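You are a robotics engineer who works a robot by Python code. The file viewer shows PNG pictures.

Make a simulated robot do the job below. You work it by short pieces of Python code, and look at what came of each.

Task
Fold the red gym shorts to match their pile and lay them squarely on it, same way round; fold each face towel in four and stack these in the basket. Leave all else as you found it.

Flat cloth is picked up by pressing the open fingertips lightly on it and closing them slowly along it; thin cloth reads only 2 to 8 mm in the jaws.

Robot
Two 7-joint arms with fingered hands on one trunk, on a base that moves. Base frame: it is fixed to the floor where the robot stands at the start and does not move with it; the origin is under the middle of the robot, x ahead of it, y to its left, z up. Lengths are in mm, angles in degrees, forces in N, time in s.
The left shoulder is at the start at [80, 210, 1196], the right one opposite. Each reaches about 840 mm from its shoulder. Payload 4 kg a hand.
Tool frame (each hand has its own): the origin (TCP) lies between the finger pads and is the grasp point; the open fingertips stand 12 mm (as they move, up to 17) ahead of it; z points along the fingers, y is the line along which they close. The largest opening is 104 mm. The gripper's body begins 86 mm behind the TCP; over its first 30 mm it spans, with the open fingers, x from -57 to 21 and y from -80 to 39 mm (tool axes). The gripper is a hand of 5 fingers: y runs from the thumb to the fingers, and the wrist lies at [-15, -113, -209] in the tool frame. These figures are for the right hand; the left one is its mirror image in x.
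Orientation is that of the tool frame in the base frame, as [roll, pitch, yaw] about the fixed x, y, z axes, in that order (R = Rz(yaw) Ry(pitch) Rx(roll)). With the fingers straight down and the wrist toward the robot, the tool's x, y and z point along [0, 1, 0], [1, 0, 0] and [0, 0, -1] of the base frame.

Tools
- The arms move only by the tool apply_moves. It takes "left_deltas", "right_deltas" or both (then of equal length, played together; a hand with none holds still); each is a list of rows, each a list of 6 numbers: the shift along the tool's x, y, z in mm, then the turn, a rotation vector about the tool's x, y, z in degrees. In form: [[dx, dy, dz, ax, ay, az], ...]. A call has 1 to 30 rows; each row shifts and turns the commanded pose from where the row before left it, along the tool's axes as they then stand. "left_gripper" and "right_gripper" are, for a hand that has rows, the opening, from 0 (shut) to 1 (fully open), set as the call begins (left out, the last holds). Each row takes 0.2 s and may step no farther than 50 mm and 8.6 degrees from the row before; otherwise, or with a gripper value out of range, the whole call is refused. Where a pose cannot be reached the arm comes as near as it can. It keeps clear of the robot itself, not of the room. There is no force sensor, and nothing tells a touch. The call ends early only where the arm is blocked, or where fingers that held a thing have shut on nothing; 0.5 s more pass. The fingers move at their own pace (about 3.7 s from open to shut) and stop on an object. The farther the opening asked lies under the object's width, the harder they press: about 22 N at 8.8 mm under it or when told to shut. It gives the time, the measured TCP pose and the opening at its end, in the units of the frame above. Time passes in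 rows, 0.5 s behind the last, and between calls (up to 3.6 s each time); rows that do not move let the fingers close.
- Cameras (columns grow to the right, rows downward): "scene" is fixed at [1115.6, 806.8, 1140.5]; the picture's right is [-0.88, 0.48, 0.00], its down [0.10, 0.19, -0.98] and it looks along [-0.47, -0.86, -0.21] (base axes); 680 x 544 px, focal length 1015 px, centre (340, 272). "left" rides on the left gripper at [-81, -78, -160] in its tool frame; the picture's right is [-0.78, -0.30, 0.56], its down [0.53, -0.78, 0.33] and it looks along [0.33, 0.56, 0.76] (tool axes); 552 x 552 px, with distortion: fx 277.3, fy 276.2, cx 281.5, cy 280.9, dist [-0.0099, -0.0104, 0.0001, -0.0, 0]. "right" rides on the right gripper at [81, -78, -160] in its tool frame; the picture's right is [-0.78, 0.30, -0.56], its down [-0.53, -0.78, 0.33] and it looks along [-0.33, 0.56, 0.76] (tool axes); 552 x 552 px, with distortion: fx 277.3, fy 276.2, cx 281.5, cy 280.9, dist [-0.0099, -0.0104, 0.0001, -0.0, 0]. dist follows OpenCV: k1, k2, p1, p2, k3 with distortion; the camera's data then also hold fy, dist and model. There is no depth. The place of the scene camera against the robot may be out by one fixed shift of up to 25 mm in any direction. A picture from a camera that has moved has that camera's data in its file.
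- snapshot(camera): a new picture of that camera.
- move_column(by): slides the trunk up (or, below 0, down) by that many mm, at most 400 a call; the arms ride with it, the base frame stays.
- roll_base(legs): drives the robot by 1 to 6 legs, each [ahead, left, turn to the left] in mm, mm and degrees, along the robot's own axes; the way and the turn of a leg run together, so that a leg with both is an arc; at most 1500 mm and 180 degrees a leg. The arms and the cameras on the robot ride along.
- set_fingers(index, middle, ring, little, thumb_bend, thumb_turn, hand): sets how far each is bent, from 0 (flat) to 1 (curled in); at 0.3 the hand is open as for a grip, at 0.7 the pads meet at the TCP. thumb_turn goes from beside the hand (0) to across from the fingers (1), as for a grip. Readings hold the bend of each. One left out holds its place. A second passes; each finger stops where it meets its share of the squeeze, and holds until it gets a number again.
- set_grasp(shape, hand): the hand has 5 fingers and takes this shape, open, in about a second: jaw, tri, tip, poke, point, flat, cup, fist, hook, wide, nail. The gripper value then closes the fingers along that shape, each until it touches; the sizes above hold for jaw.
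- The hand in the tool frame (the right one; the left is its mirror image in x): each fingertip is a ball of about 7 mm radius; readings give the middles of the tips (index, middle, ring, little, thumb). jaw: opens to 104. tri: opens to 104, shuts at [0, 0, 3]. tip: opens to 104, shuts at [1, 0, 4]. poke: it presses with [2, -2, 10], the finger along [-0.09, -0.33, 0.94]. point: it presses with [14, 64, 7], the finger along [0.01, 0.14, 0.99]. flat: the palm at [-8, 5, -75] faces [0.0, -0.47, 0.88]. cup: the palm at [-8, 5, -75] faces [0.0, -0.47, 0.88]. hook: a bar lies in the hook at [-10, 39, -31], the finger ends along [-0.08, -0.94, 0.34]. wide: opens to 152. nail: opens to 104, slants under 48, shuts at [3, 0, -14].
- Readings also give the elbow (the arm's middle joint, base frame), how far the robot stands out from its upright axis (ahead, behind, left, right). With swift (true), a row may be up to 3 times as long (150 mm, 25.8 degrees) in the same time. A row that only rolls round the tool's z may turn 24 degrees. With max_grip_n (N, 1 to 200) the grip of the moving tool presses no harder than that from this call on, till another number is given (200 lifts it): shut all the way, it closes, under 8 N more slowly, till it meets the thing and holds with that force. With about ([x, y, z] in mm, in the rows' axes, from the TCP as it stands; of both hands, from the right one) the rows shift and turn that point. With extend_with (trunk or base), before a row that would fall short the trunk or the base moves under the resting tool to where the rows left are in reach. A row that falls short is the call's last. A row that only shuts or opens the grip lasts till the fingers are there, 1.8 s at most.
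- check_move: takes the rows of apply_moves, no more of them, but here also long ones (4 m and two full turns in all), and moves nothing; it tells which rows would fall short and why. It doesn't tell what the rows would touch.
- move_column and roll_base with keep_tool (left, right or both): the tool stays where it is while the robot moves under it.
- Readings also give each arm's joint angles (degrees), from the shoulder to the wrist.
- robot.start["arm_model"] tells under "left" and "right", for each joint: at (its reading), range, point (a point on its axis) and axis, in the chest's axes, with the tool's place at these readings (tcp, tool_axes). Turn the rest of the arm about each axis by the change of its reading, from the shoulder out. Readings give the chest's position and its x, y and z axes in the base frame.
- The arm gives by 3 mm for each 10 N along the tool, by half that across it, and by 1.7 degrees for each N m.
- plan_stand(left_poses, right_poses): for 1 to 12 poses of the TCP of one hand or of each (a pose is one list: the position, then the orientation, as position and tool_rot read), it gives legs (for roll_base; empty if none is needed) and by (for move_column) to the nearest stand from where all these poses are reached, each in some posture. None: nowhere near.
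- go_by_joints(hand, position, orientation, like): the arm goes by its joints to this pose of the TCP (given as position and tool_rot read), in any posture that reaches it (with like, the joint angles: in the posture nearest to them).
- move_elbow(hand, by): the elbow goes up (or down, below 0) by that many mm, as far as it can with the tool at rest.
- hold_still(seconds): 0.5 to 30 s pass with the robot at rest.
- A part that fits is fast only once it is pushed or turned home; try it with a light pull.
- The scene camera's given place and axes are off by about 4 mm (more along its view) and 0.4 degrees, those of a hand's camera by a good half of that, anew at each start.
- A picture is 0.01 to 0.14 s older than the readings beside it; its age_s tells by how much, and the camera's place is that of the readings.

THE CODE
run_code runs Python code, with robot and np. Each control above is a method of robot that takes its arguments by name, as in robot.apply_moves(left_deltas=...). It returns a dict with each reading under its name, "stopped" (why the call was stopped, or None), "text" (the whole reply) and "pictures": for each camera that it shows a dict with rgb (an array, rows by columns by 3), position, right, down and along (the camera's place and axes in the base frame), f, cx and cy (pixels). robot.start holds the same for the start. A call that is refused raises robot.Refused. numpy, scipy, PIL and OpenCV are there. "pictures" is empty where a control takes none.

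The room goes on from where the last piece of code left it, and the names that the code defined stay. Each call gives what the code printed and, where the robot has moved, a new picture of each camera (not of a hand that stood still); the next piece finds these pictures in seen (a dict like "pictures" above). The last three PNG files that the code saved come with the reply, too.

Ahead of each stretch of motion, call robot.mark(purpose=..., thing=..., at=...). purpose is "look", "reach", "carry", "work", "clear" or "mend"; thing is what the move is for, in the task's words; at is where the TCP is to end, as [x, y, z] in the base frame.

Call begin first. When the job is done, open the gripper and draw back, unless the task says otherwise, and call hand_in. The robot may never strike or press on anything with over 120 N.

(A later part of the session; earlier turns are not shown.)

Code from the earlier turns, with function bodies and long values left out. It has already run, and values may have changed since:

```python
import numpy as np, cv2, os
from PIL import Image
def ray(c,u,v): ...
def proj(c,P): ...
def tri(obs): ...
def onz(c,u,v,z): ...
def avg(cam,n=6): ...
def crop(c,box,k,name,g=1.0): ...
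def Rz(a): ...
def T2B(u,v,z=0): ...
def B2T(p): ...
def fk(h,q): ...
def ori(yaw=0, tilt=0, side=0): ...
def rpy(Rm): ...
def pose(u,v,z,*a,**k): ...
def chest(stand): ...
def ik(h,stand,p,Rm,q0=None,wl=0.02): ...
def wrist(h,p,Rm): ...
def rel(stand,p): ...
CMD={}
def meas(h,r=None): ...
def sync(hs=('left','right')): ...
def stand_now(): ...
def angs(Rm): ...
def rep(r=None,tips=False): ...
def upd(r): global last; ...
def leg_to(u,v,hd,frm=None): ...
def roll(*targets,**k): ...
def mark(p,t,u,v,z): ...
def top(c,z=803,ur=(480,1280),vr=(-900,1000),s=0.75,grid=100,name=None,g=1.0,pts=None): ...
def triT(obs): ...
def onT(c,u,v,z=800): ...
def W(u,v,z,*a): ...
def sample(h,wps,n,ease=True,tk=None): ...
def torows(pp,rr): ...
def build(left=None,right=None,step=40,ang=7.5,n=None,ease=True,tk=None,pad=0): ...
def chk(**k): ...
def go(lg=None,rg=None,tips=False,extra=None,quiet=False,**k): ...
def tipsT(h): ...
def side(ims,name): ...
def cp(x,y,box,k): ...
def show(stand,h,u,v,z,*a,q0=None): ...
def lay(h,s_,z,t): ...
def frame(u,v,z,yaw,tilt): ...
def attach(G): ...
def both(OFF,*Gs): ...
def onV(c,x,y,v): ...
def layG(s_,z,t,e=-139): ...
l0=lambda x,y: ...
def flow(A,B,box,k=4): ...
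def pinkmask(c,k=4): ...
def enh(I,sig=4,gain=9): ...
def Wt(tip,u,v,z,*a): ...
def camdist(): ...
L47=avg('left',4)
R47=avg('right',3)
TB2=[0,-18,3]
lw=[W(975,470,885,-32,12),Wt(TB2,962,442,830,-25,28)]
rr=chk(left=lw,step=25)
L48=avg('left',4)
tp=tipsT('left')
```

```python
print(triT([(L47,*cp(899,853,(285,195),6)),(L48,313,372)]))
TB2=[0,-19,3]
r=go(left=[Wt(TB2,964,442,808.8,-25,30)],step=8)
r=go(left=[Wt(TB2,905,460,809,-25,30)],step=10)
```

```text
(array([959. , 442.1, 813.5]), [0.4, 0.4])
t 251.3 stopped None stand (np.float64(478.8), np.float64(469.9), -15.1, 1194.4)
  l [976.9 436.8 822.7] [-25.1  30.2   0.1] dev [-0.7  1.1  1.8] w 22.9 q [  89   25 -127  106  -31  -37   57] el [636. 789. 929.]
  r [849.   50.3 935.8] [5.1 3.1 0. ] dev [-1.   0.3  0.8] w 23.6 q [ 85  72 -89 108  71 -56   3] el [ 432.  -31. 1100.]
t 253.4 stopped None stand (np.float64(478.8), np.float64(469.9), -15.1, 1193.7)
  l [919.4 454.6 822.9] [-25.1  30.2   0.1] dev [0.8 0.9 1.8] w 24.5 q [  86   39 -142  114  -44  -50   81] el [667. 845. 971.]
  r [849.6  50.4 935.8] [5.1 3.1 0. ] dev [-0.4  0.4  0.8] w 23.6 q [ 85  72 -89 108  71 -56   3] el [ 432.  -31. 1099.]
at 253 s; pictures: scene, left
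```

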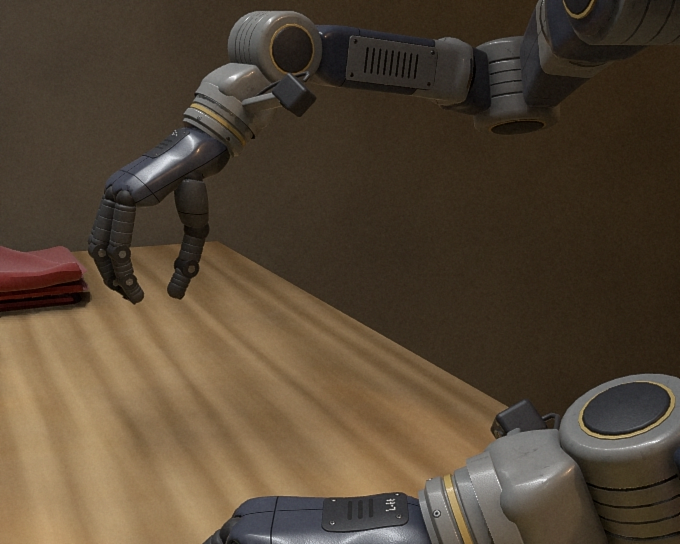

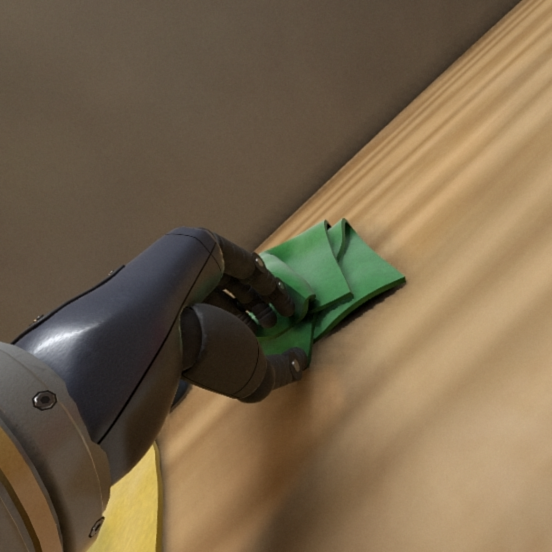

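```python
L49=avg('left',4);R49=avg('right',4);tp=tipsT('left')
side([top(L49,806,(850,1080),(310,530),3,25,pts=tp,g=0.7),top(R49,806,(850,1080),(310,530),3,25,pts=tp,g=0.7)],'c.png')
crop(L49,(230,200,430,400),5,'a.png',0.6)
```

```text
at 253 s; pictures: c.png, a.png
```

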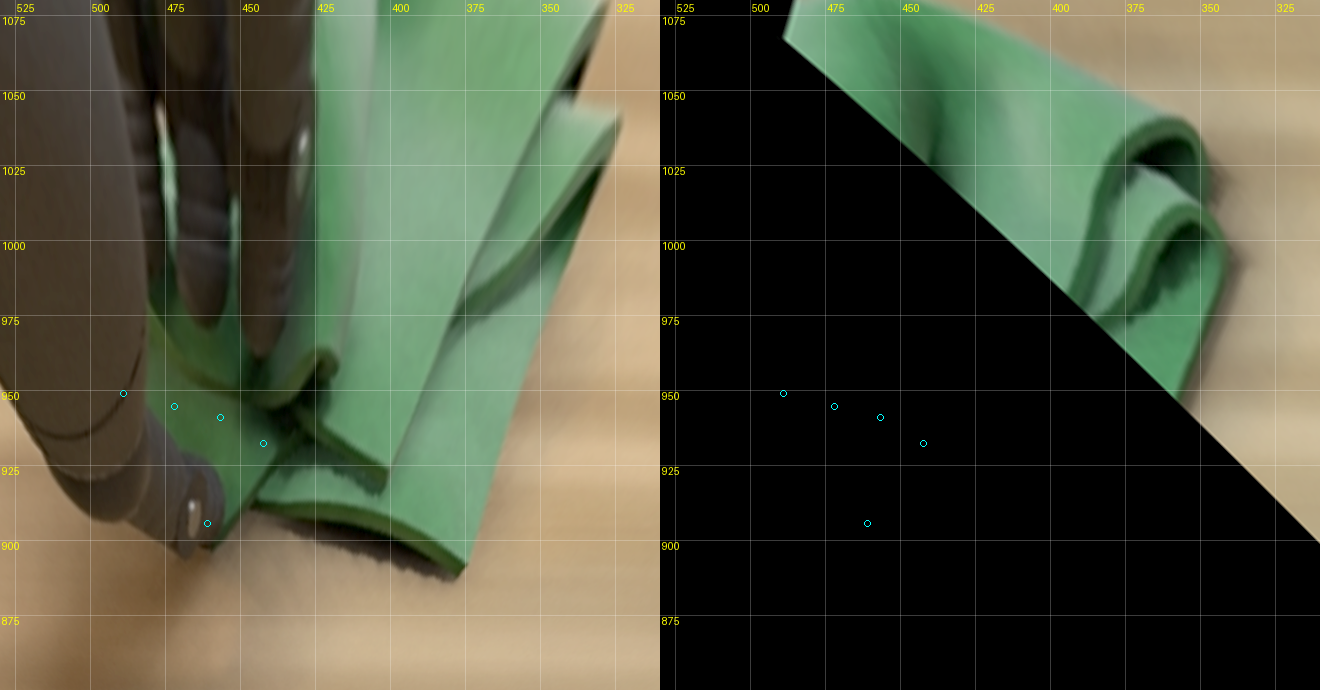

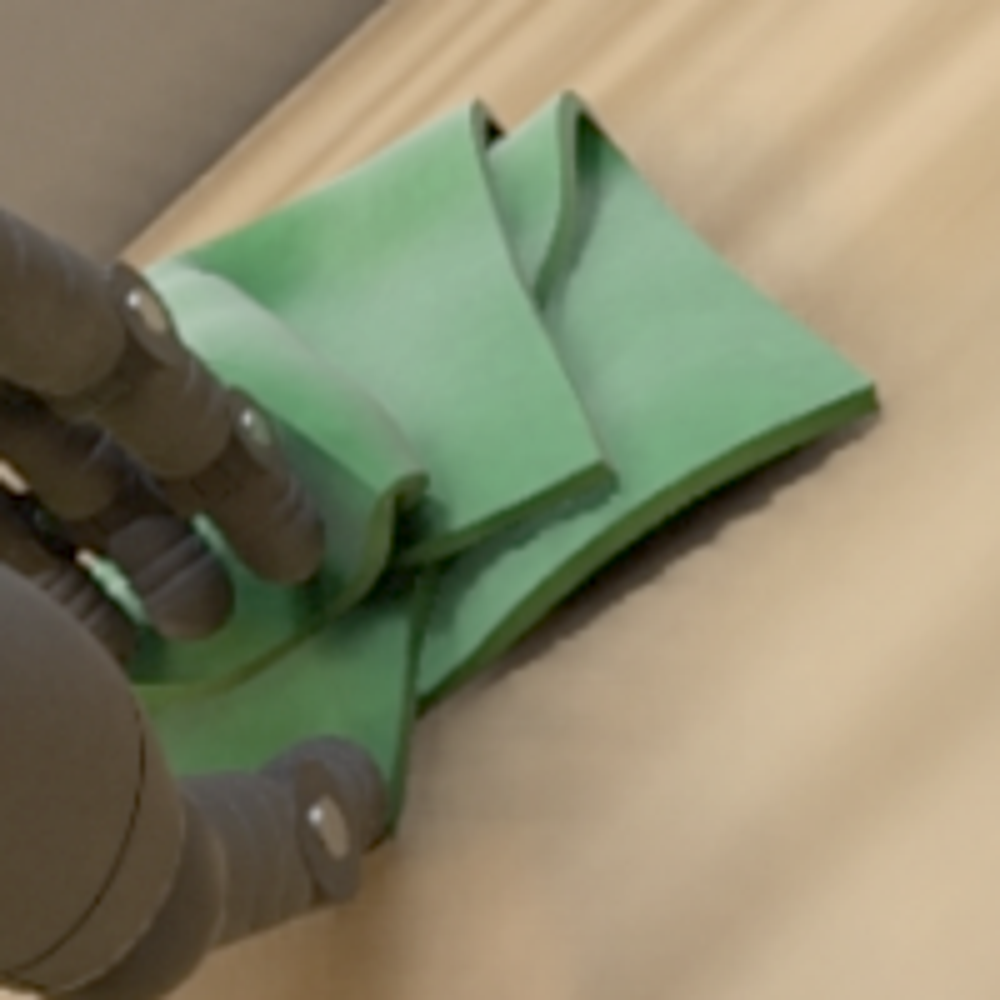

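```python
rw=[Wt(TB2,880,300,880,25,20),Wt(TB2,899,380,828,30,30),Wt(TB2,900,381,808.8,30,30)]
rr=chk(right=rw,step=30,tk=[0,.55,.85,1])
if 'every row' in rr['text']:
    r=go(right=rw,step=30,tk=[0,.55,.85,1])
    kk=dict(left=[Wt(TB2,905,530,809,-35,30)],right=[Wt(TB2,885,325,809,30,30)])
    rr=chk(**kk,step=10)
    if 'every row' in rr['text']:
        r=go(**kk,step=10)
L50=avg('left',4);R50=avg('right',4);tp=[tipsT('left')[4],tipsT('right')[4]]
side([top(L50,806,(830,1130),(280,580),2.2,25,pts=tp,g=0.7),top(R50,806,(830,1130),(280,580),2.2,25,pts=tp,g=0.7)],'c.png')
```

```text
20 rows: every row is in reach
right fingertips at the last pose, as now bent (base frame): [[956.0, 321.0, 827.0], [964.0, 306.0, 828.0], [970.0, 290.0, 831.0], [972.0, 275.0, 842.0], [929.0, 302.0, 809.0]]
t 257.8 stopped None stand (np.float64(478.8), np.float64(469.9), -15.1, 1193.9)
  l [918.8 454.9 822.9] [-25.1  30.2   0. ] dev [0.2 1.2 1.8] w 23.2 q [  86   39 -142  114  -44  -50   81] el [667. 845. 972.]
  r [912.2 389.8 823.4] [30.1 30.  -0. ] dev [-0.8  1.3  2.5] w 23.2 q [  66   30 -115  102   11  -22   17] el [507.  88. 937.]
9 rows: every row is in reach
left fingertips at the last pose, as now bent (base frame): [[970.0, 424.0, 827.0], [981.0, 437.0, 827.0], [990.0, 450.0, 831.0], [997.0, 465.0, 842.0], [948.0, 450.0, 809.0]]
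right fingertips at the last pose, as now bent (base frame): [[936.0, 267.0, 827.0], [944.0, 252.0, 828.0], [950.0, 236.0, 831.0], [952.0, 221.0, 842.0], [910.0, 248.0, 811.0]]
t 260.0 stopped None stand (np.float64(478.8), np.float64(469.9), -15.1, 1193.9)
  l [916.4 522.9 822.5] [-34.7  30.   -0.5] dev [-0.8  1.5  1.4] w 22.3 q [  96   57 -143  115  -50  -26   94] el [ 639.  910. 1044.]
  r [897.3 334.9 824. ] [30.  30.2  0.2] dev [-0.7  2.4  2.9] w 23.2 q [  73   42 -122  105   17  -15   19] el [491.  38. 977.]
at 260 s; pictures: scene, right, left, c.png
```

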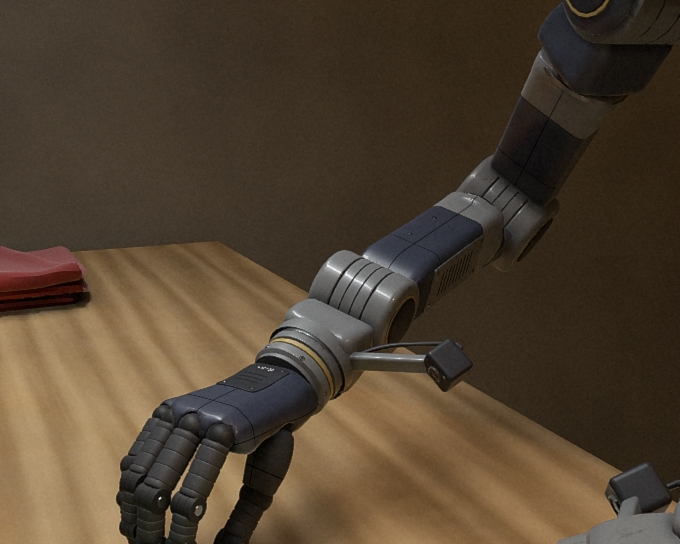

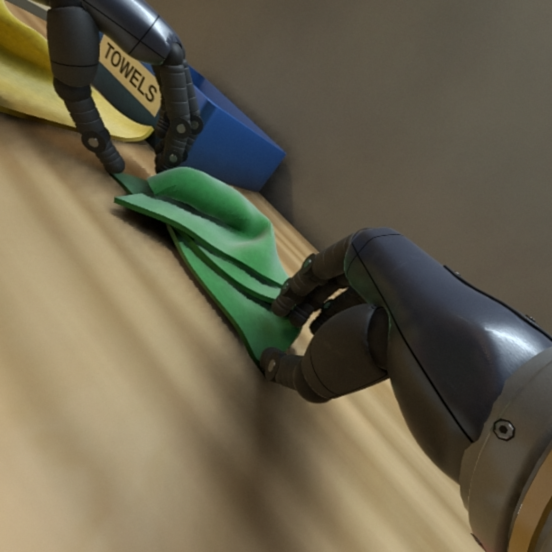

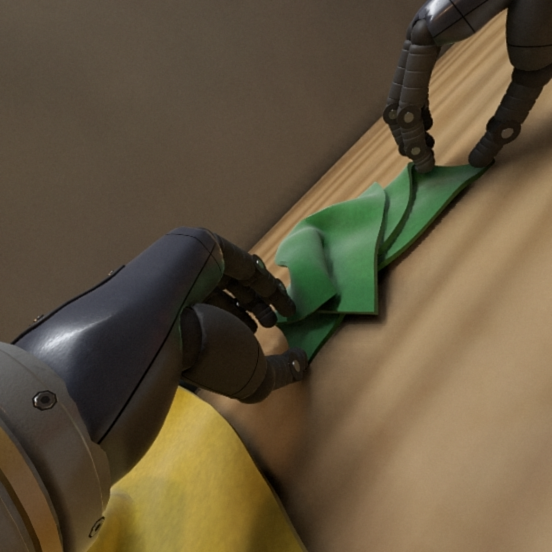

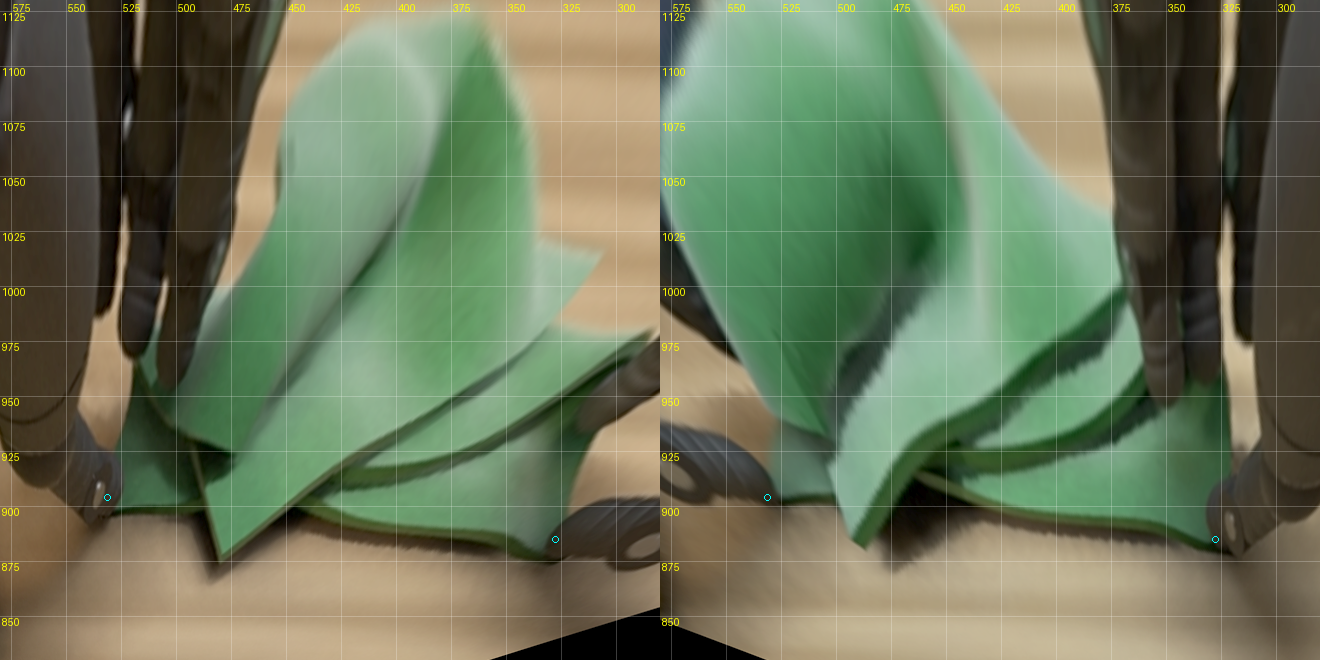

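```python
rep(tips=True)
print([t.round() for t in tipsT('left')]);print([t.round() for t in tipsT('right')])
cl=avg('left',4);cr=avg('right',4);cs=avg('scene',4)
side([Image.fromarray(cl['rgb']),Image.fromarray(cr['rgb']),Image.fromarray(cs['rgb'])],'a.png')
side([top(cl,803,(700,1240),(150,800),1.0,50),top(cr,803,(700,1240),(100,750),1.0,50)],'b.png')
```

```text
t 260.0 stopped None stand (np.float64(478.8), np.float64(469.9), -15.1, 1193.9)
  l [916.4 522.9 822.5] [-34.7  30.   -0.5] dev [-0.8  1.5  1.4] w 22.3 q [  96   57 -143  115  -50  -26   94] el [ 639.  910. 1044.]
    tips [[-5.9, 17.6, 3.8], [10.7, 18.9, 4.5], [26.5, 18.0, -0.2], [43.6, 20.8, -11.8], [-0.3, -19.0, 2.7]] [0.61, 0.61, 0.61, 0.61, 0.61, 1.0]
  r [897.3 334.9 824. ] [30.  30.2  0.2] dev [-0.7  2.4  2.9] w 23.2 q [  73   42 -122  105   17  -15   19] el [491.  38. 977.]
    tips [[5.9, 18.1, 3.8], [-10.6, 19.3, 4.4], [-28.2, 18.6, -0.3], [-41.2, 21.1, -12.0], [0.0, -18.5, 2.8]] [0.61, 0.61, 0.61, 0.61, 0.61, 1.0]
[array([927., 508., 828.]), array([938., 521., 828.]), array([944., 536., 832.]), array([951., 552., 843.]), array([904., 531., 811.])]
[array([910., 349., 830.]), array([919., 335., 830.]), array([925., 318., 834.]), array([929., 305., 845.]), array([885., 328., 812.])]
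at 260 s; pictures: a.png, b.png
```

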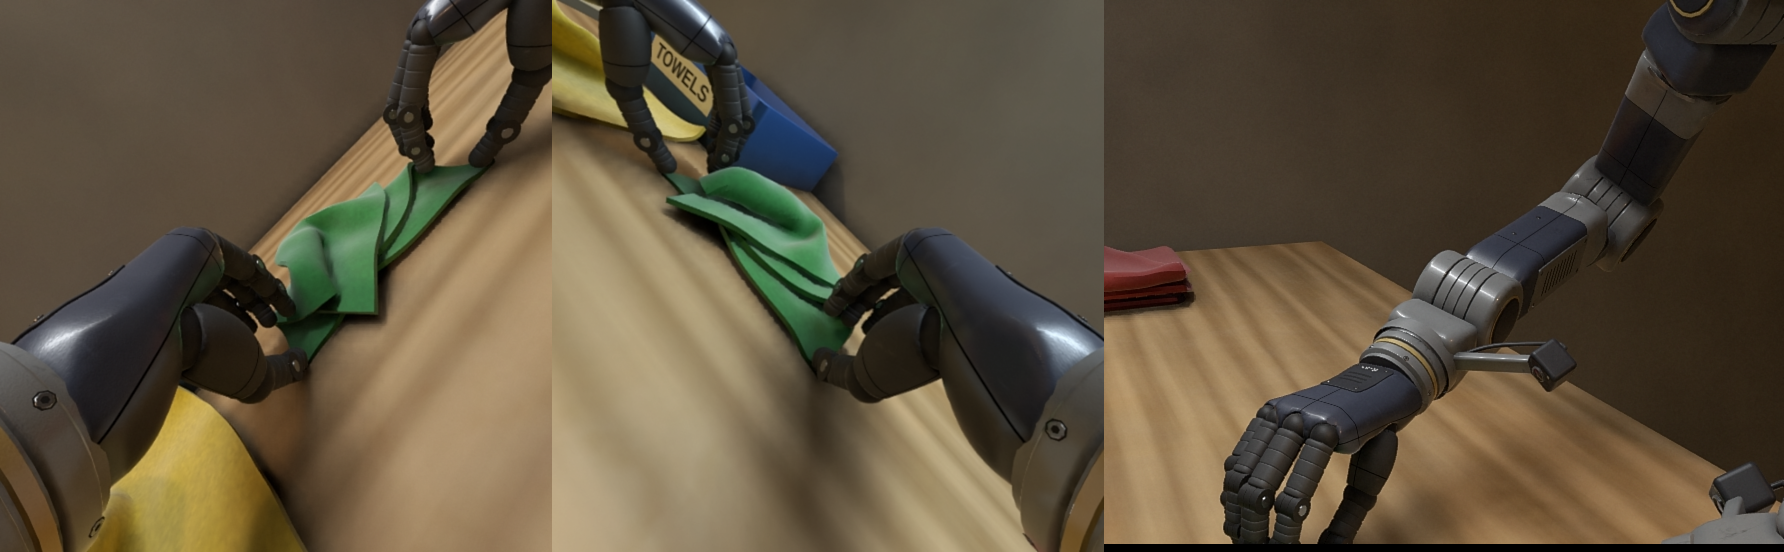

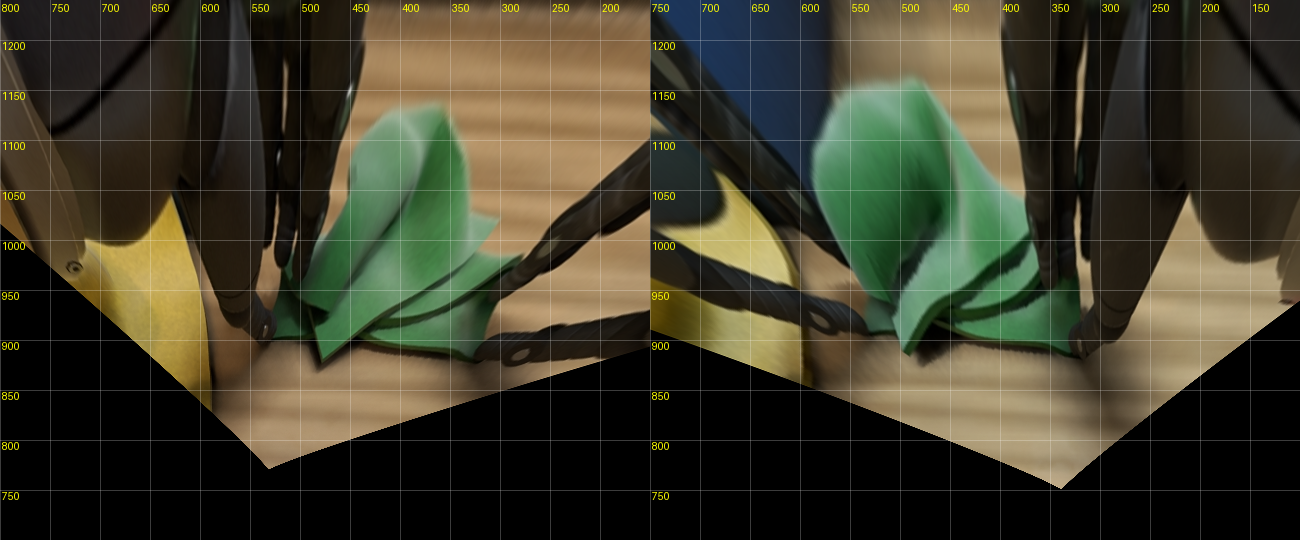

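```python
side([crop(cl,(240,130,520,400),3,'x.png',0.7),crop(cr,(90,130,340,400),3,'x.png',0.7)],'a.png')
```

```text
at 260 s; pictures: x.png, a.png
```

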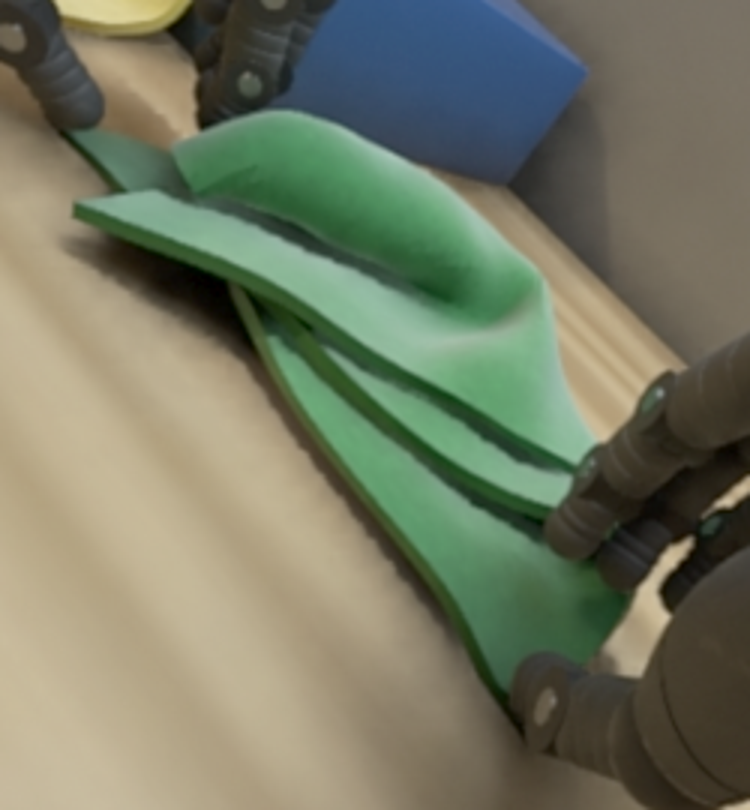

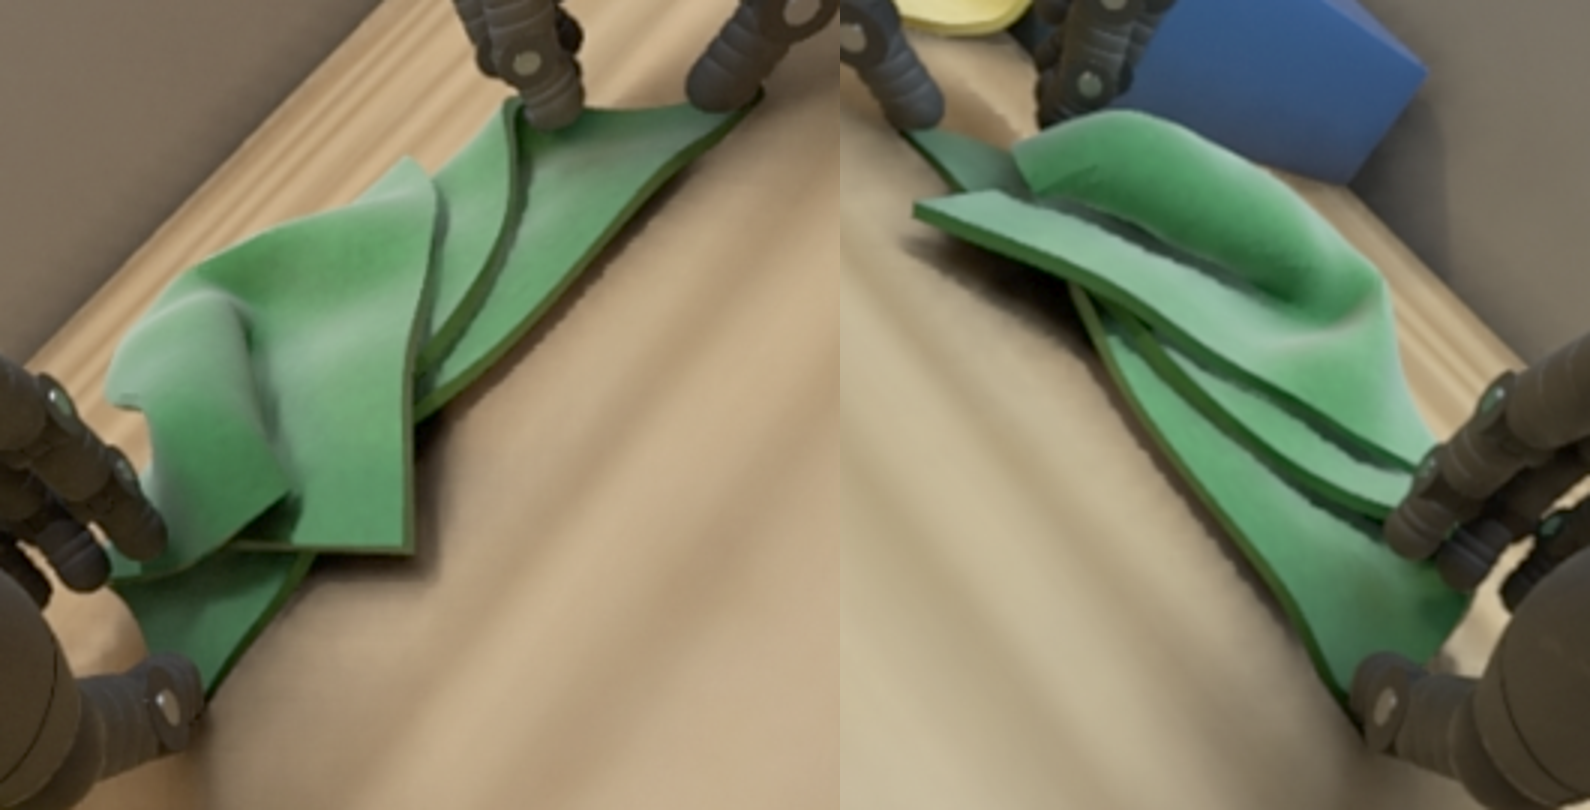

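```python
bl=(240,130,520,400);br=(90,130,340,400)
def L(x,y): return cp(x,y,bl,3)
def Rr(x,y): return cp(x-840,y,br,3)
for nm,p in dict(FRtip=(760,90),near1=(650,185),near2=(560,285),near3=(430,400),right1=(680,108),right2=(600,110)).items():
    print(nm,onT(cl,*L(*p),805))
for nm,p in dict(loop=(512,103),e1=(512,180),e2=(480,270),e3=(430,345)).items():
    print(nm,onT(cl,*L(*p),812),onT(cl,*L(*p),822))
for nm,p in dict(e1=(1390,495),e2=(1300,455),e3=(1200,385)).items():
    print('R',nm,onT(cr,*Rr(*p),812),onT(cr,*Rr(*p),822))
print('NL',triT([(cl,*L(408,548)),(cr,*Rr(915,205))]))
print('Zfold',triT([(cl,*L(290,495)),(cr,*Rr(1030,192))]))
for nm,p in dict(a=(205,700),b=(305,558),c=(115,590),d=(235,548)).items():
    print('FL',nm,onT(cl,*L(*p),805))
st=(478.8,469.9,-15.1,1194)
for y in (25,0,-20,70): show(st,'right',910,346,813,y,0,0)
```

```text
FRtip [877.1 323.4 805. ]
near1 [888.  358.3 805. ]
near2 [891.4 395.8 805. ]
near3 [903. 437. 805.]
right1 [897.7 322.6 805. ]
right2 [927.7 311.4 805. ]
loop [961.9 303.2 812. ] [942.6 324.8 822. ]
e1 [929.2 353.6 812. ] [912.9 370.7 822. ]
e2 [912.1 395.7 812. ] [897.3 408.9 822. ]
e3 [907.9 424.5 812. ] [893.5 435.2 822. ]
R e1 [956.8 363.1 812. ] [936.2 360.1 822. ]
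R e2 [932.2 386.1 812. ] [913.9 381.  822. ]
R e3 [917.8 416.3 812. ] [900.7 408.5 822. ]
NL (array([872.8, 481.6, 812. ]), [2.1, 2.1])
Zfold (array([903.4, 481.7, 820.4]), [1.6, 1.6])
FL a [898.  529.3 805. ]
FL b [902.1 489.1 805. ]
FL c [961.1 519.2 805. ]
FL d [927.3 493.2 805. ]
r [910 346 813] (25, 0, 0) err 0.0 q [  37   55 -100   99   35  -55   33] d 361 el [ 637.   41. 1026.]
r [910 346 813] (0, 0, 0) err 0.0 q [ 31  43 -92 100  13 -74  55] d 354 el [627.  87. 975.]
r [910 346 813] (-20, 0, 0) err 0.0 q [  98  -20 -124   97  -34  -75   27] d 367 el [521. 341. 910.]
r [910 346 813] (70, 0, 0) err 0.0 q [ 33  58 -91  83  82 -56 -42] d 423 el [ 653.   44. 1036.]
at 260 s; pictures: none, as the robot has not moved
```

```python
th=B2T(CMD['right'][0]+CMD['right'][1]@np.array(TB2));print(th)
mark('mend','green face towel, right corner',910,338,812)
go(right=[Wt(TB2,th[0]+1,th[1]+2,809.3,20,8,0)],n=4,quiet=True)
TB4=[0,-29.3,3]
go(right=[Wt(TB4,th[0]+1,th[1]+2,809.3,20,7,0)],n=4,rg=0.42,ease=False,tips=True)
cl=avg('left',3);cr=avg('right',3)
side([crop(cl,(240,130,520,400),3,'x.png',0.7),crop(cr,(90,130,400,400),3,'x.png',0.7)],'a.png')
print([t.round() for t in tipsT('right')])
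```

```text
[885. 325. 809.]
t 262.5 stopped None stand (np.float64(478.8), np.float64(469.9), -15.1, 1193.1)
  l [916.4 523.  822.5] [-34.6  29.9  -0.5] dev [-0.8  1.6  1.4] w 23.2 q [  96   57 -143  116  -50  -26   94] el [ 639.  910. 1044.]
    tips [[-5.9, 17.6, 3.8], [10.7, 18.9, 4.5], [26.5, 18.0, -0.2], [43.6, 20.8, -11.8], [-0.3, -19.0, 2.7]] [0.61, 0.61, 0.61, 0.61, 0.6, 1.0]
  r [912.2 337.4 816.7] [20.   7.1  0.1] dev [-0.8  0.6  0.9] w 37.5 q [ 47  39 -96 104  21 -56  26] el [574.  69. 961.]
    tips [[6.4, 20.9, 2.5], [-10.9, 28.3, 3.0], [-28.0, 24.0, -0.1], [-41.5, 26.5, -11.6], [-0.4, -18.7, 0.6]] [0.6, 0.56, 0.58, 0.57, 0.58, 1.0]
[array([930., 351., 817.]), array([943., 337., 817.]), array([944., 319., 820.]), array([950., 307., 831.]), array([895., 331., 814.])]
at 263 s; pictures: scene, right, x.png, a.png
```

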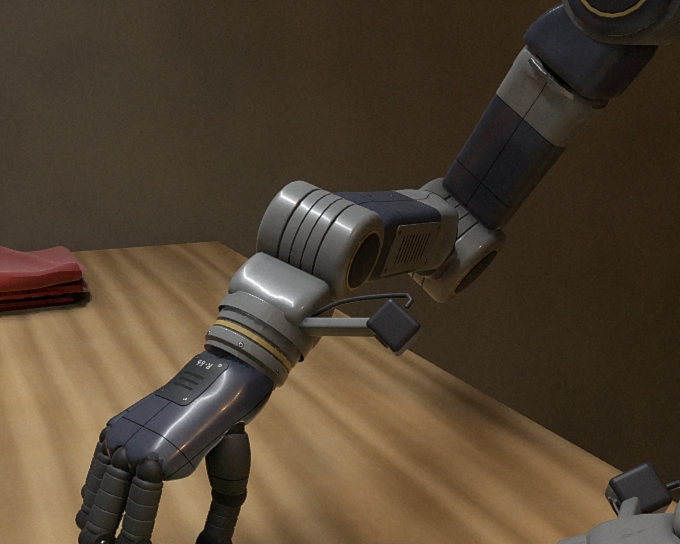

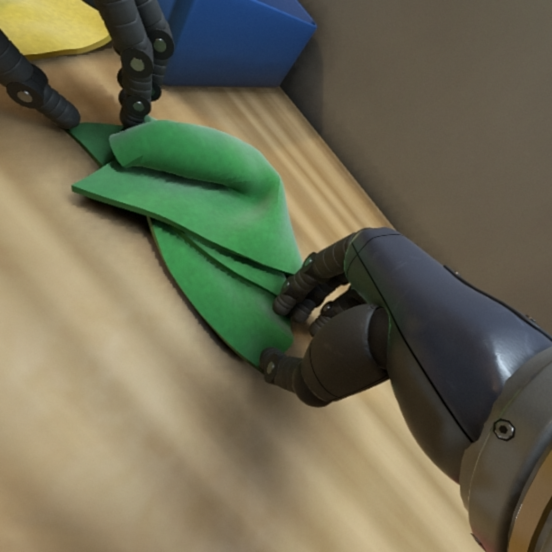

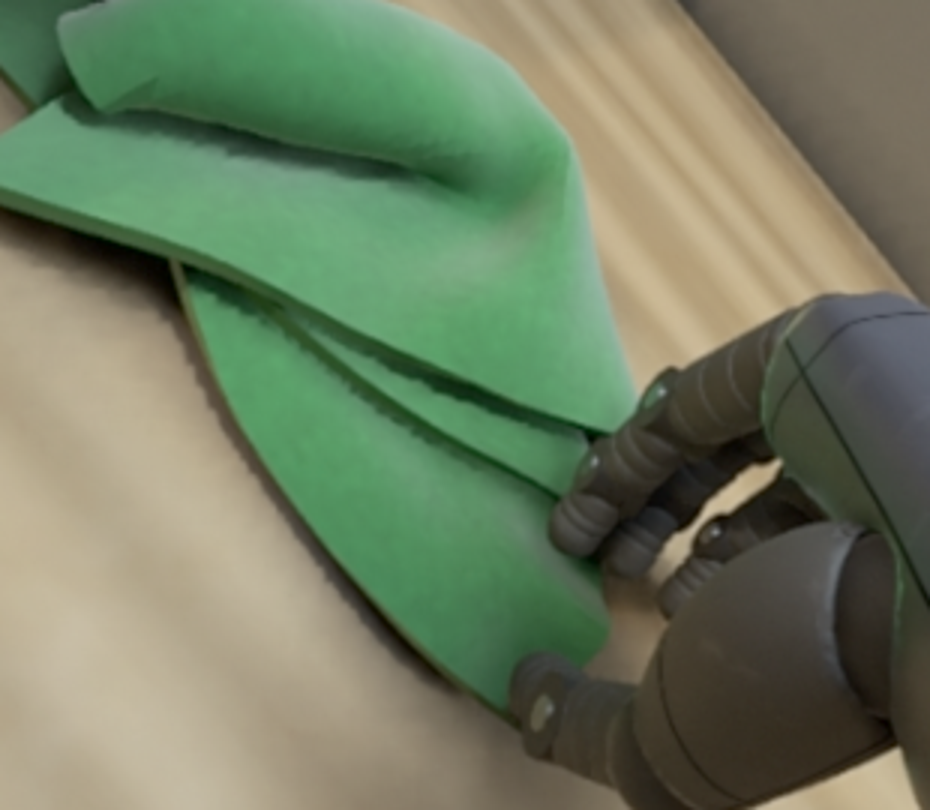

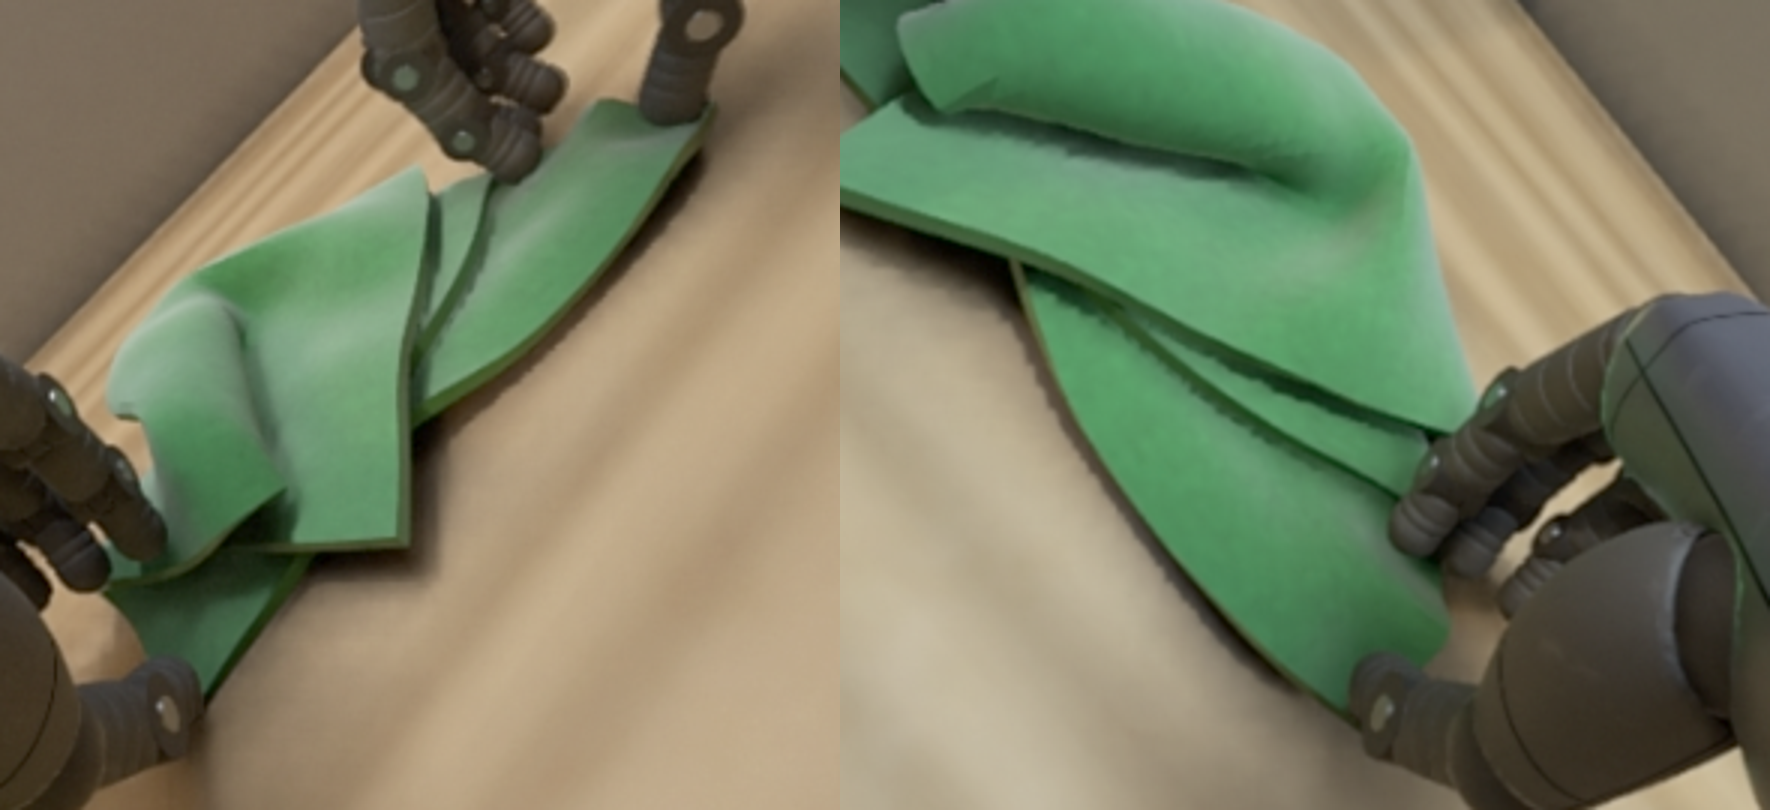

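```python
r=upd(robot.snapshot(camera='right'));rep(tips=True)
tp=tipsT('right');print([t.round() for t in tp])
side([top(cl,806,(830,1030),(260,460),3.5,20,g=0.7,pts=tp),top(cr,806,(830,1030),(260,460),3.5,20,g=0.7,pts=tp)],'a.png')
```

```text
t 262.5 stopped None stand (np.float64(478.8), np.float64(469.9), -15.1, 1193.1)
  l [916.4 523.  822.5] [-34.6  29.9  -0.5] dev [-0.8  1.6  1.4] w 23.2 q [  96   57 -143  116  -50  -26   94] el [ 639.  910. 1044.]
    tips [[-5.9, 17.6, 3.8], [10.7, 18.9, 4.5], [26.5, 18.0, -0.2], [43.6, 20.8, -11.8], [-0.3, -19.0, 2.7]] [0.61, 0.61, 0.61, 0.61, 0.6, 1.0]
  r [912.2 337.4 816.7] [20.   7.1  0.1] dev [-0.8  0.6  0.9] w 37.5 q [ 47  39 -96 104  21 -56  26] el [574.  69. 961.]
    tips [[6.4, 20.9, 2.5], [-10.9, 28.3, 3.0], [-28.0, 24.0, -0.1], [-41.5, 26.5, -11.6], [-0.4, -18.7, 0.6]] [0.6, 0.56, 0.58, 0.57, 0.58, 1.0]
[array([930., 351., 817.]), array([943., 337., 817.]), array([944., 319., 820.]), array([950., 307., 831.]), array([895., 331., 814.])]
at 263 s; pictures: a.png
```

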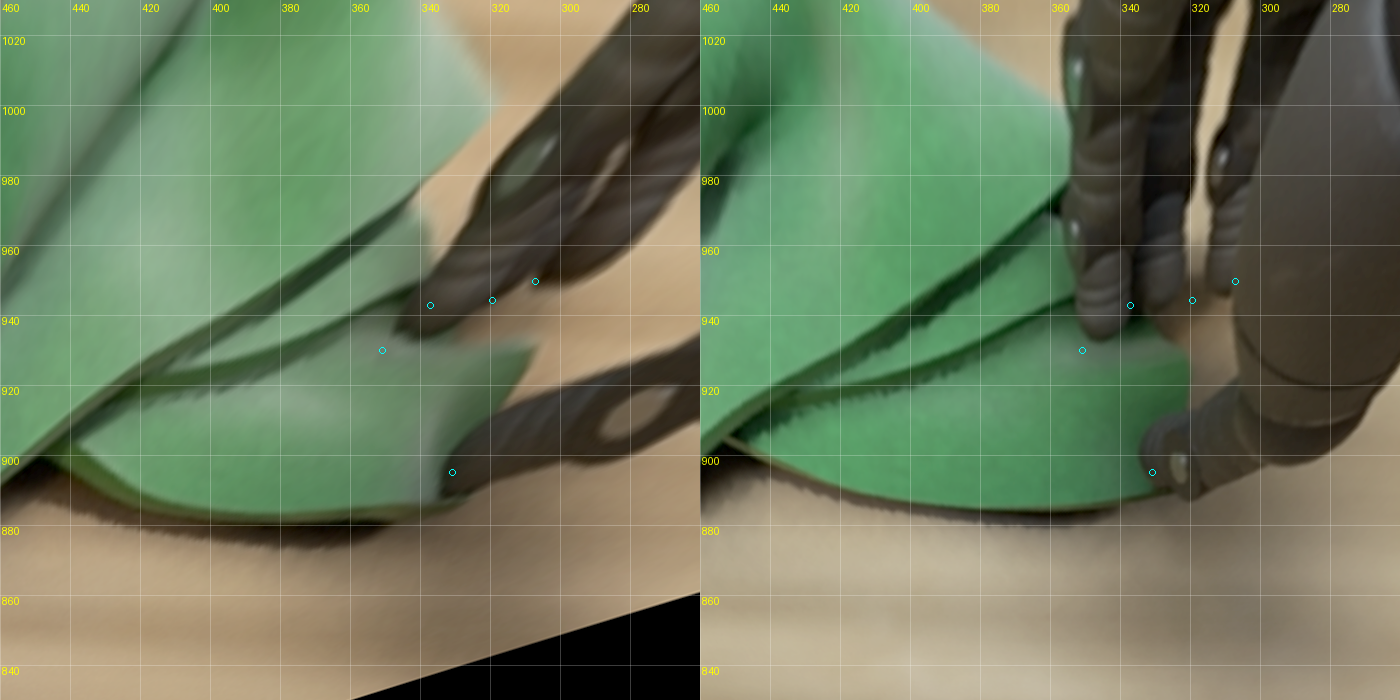

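```python
go(right=[W(911,343,812,38,0,0)],n=3,rg=0.32,quiet=True)
go(right=[W(911,343,811.5,38,0,0)],n=2,pad=5,rg=0,quiet=True)
go(right=[W(912,335,824,40,0,0),W(925,305,838,55,0,0)],n=5,tips=True)
cl=avg('left',3);cr=avg('right',3)
side([crop(cl,(240,80,552,400),3,'x.png',0.7),crop(cr,(90,80,400,400),3,'x.png',0.7)],'a.png')
```

```text
t 269.8 stopped None stand (np.float64(478.8), np.float64(469.9), -15.1, 1194.2)
  l [916.6 522.1 822.4] [-34.6  29.9  -0.5] dev [-0.6  0.7  1.3] w 22.6 q [  96   57 -143  115  -50  -26   94] el [ 639.  910. 1044.]
    tips [[-5.9, 17.6, 3.8], [10.7, 18.9, 4.5], [26.5, 18.0, -0.2], [43.6, 20.8, -11.8], [0.2, -18.7, 3.1]] [0.61, 0.61, 0.61, 0.61, 0.61, 1.0]
  r [924.6 305.7 838.1] [55.   0.2 -0.1] dev [-0.4  0.7  0.1] w 0.0 q [ 40  60 -91  90  75 -54 -26] el [ 632.   20. 1043.]
    tips [[7.9, 7.7, 4.8], [-11.2, 3.7, 5.7], [-28.2, -1.4, 0.8], [-42.4, 1.8, -12.1], [2.1, -9.0, 4.4]] [0.67, 0.7, 0.72, 0.72, 0.7, 1.0]
at 270 s; pictures: scene, right, x.png, a.png
```

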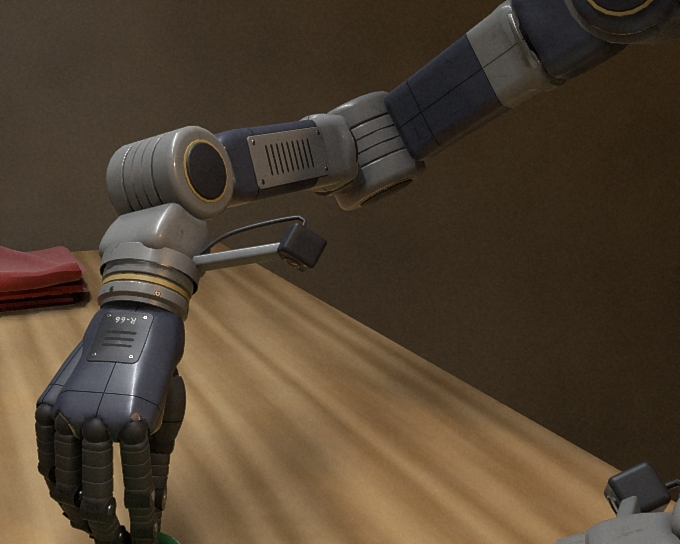

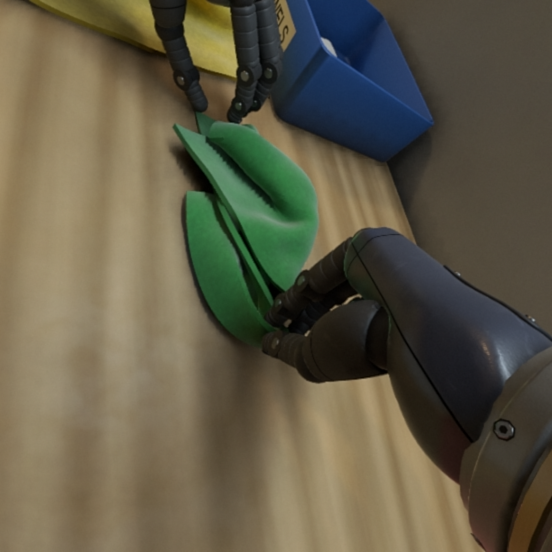

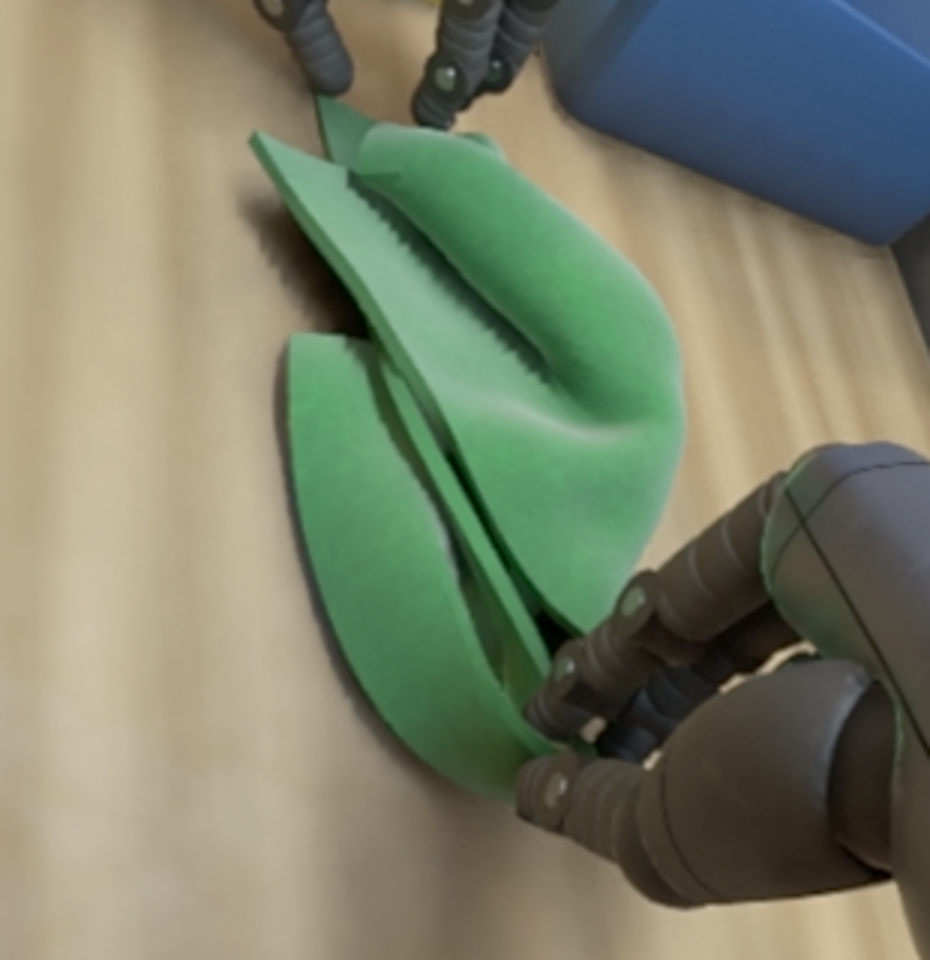

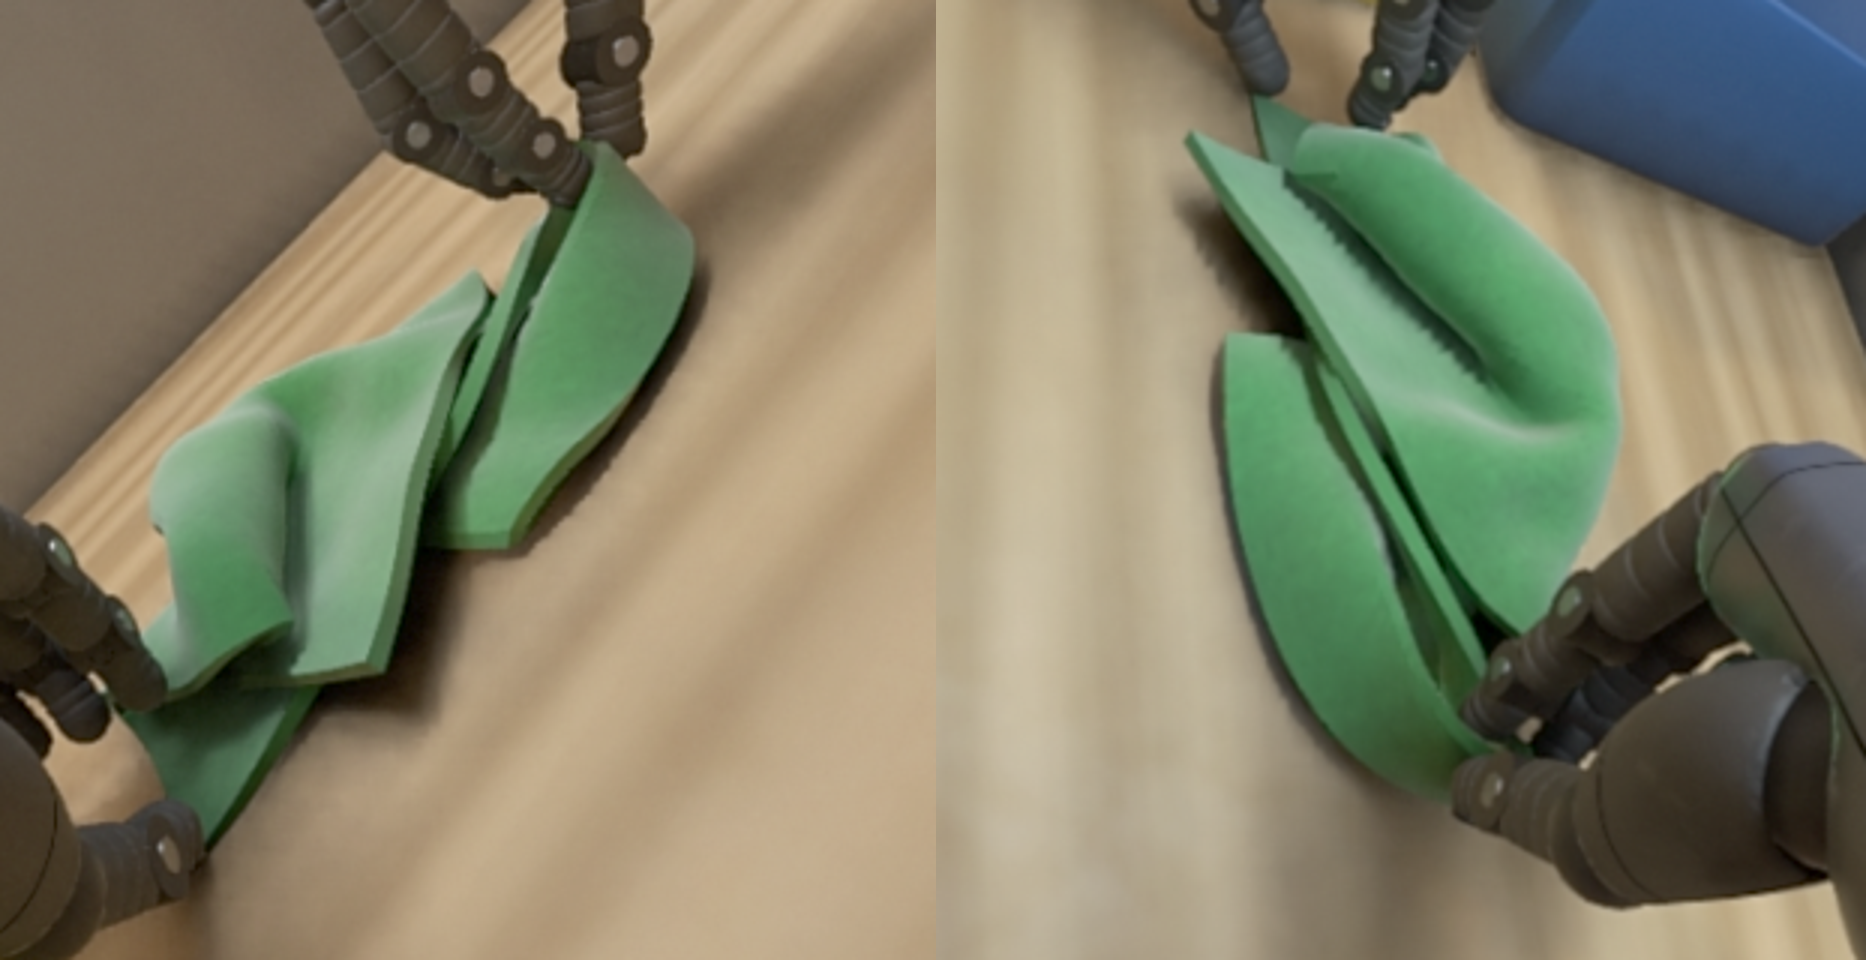

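```python
tp=tipsT('left');print([t.round() for t in tp])
side([top(cl,806,(830,1030),(420,600),3.5,20,g=0.6,pts=tp),top(cr,806,(830,1030),(420,600),3.5,20,g=0.6,pts=tp)],'a.png')
bl=(240,80,552,400);br=(90,80,400,400)
def L(x,y): return cp(x,y,bl,3)
def Rr(x,y): return cp(x-936,y,br,3)
print('NL',triT([(cl,*L(385,662)),(cr,*Rr(1190,135))]))
print('Z',triT([(cl,*L(290,625)),(cr,*Rr(1290,175))]))
print('NR?',triT([(cl,*L(510,535)),(cr,*Rr(1228,335))]))
print('FL',triT([(cl,*L(207,845)),(cr,*Rr(1255,97))]))
for y in (-10,-20,-35): show(st,'left',920,520,812,y,0,0)
```

```text
[array([927., 508., 828.]), array([938., 520., 828.]), array([944., 535., 831.]), array([952., 551., 843.]), array([905., 530., 810.])]
NL (array([874.5, 480.7, 821.3]), [2.7, 2.7])
Z (array([903.5, 478.2, 822.5]), [0.6, 0.6])
NR? (array([884.6, 430.9, 806.2]), [1.8, 1.8])
FL (array([904.8, 527.8, 802.2]), [1.8, 1.8])
l [920 520 812] (-10, 0, 0) err 0.0 q [  63   55 -116  116   12  -74   75] d 284 el [ 765.  852. 1031.]
l [920 520 812] (-20, 0, 0) err 0.0 q [  60   68 -122  116   18  -61   78] d 284 el [ 798.  864. 1094.]
l [920 520 812] (-35, 0, 0) err 0.0 q [  51   88 -133  115   17  -39   88] d 291 el [ 844.  840. 1198.]
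at 270 s; pictures: a.png
```

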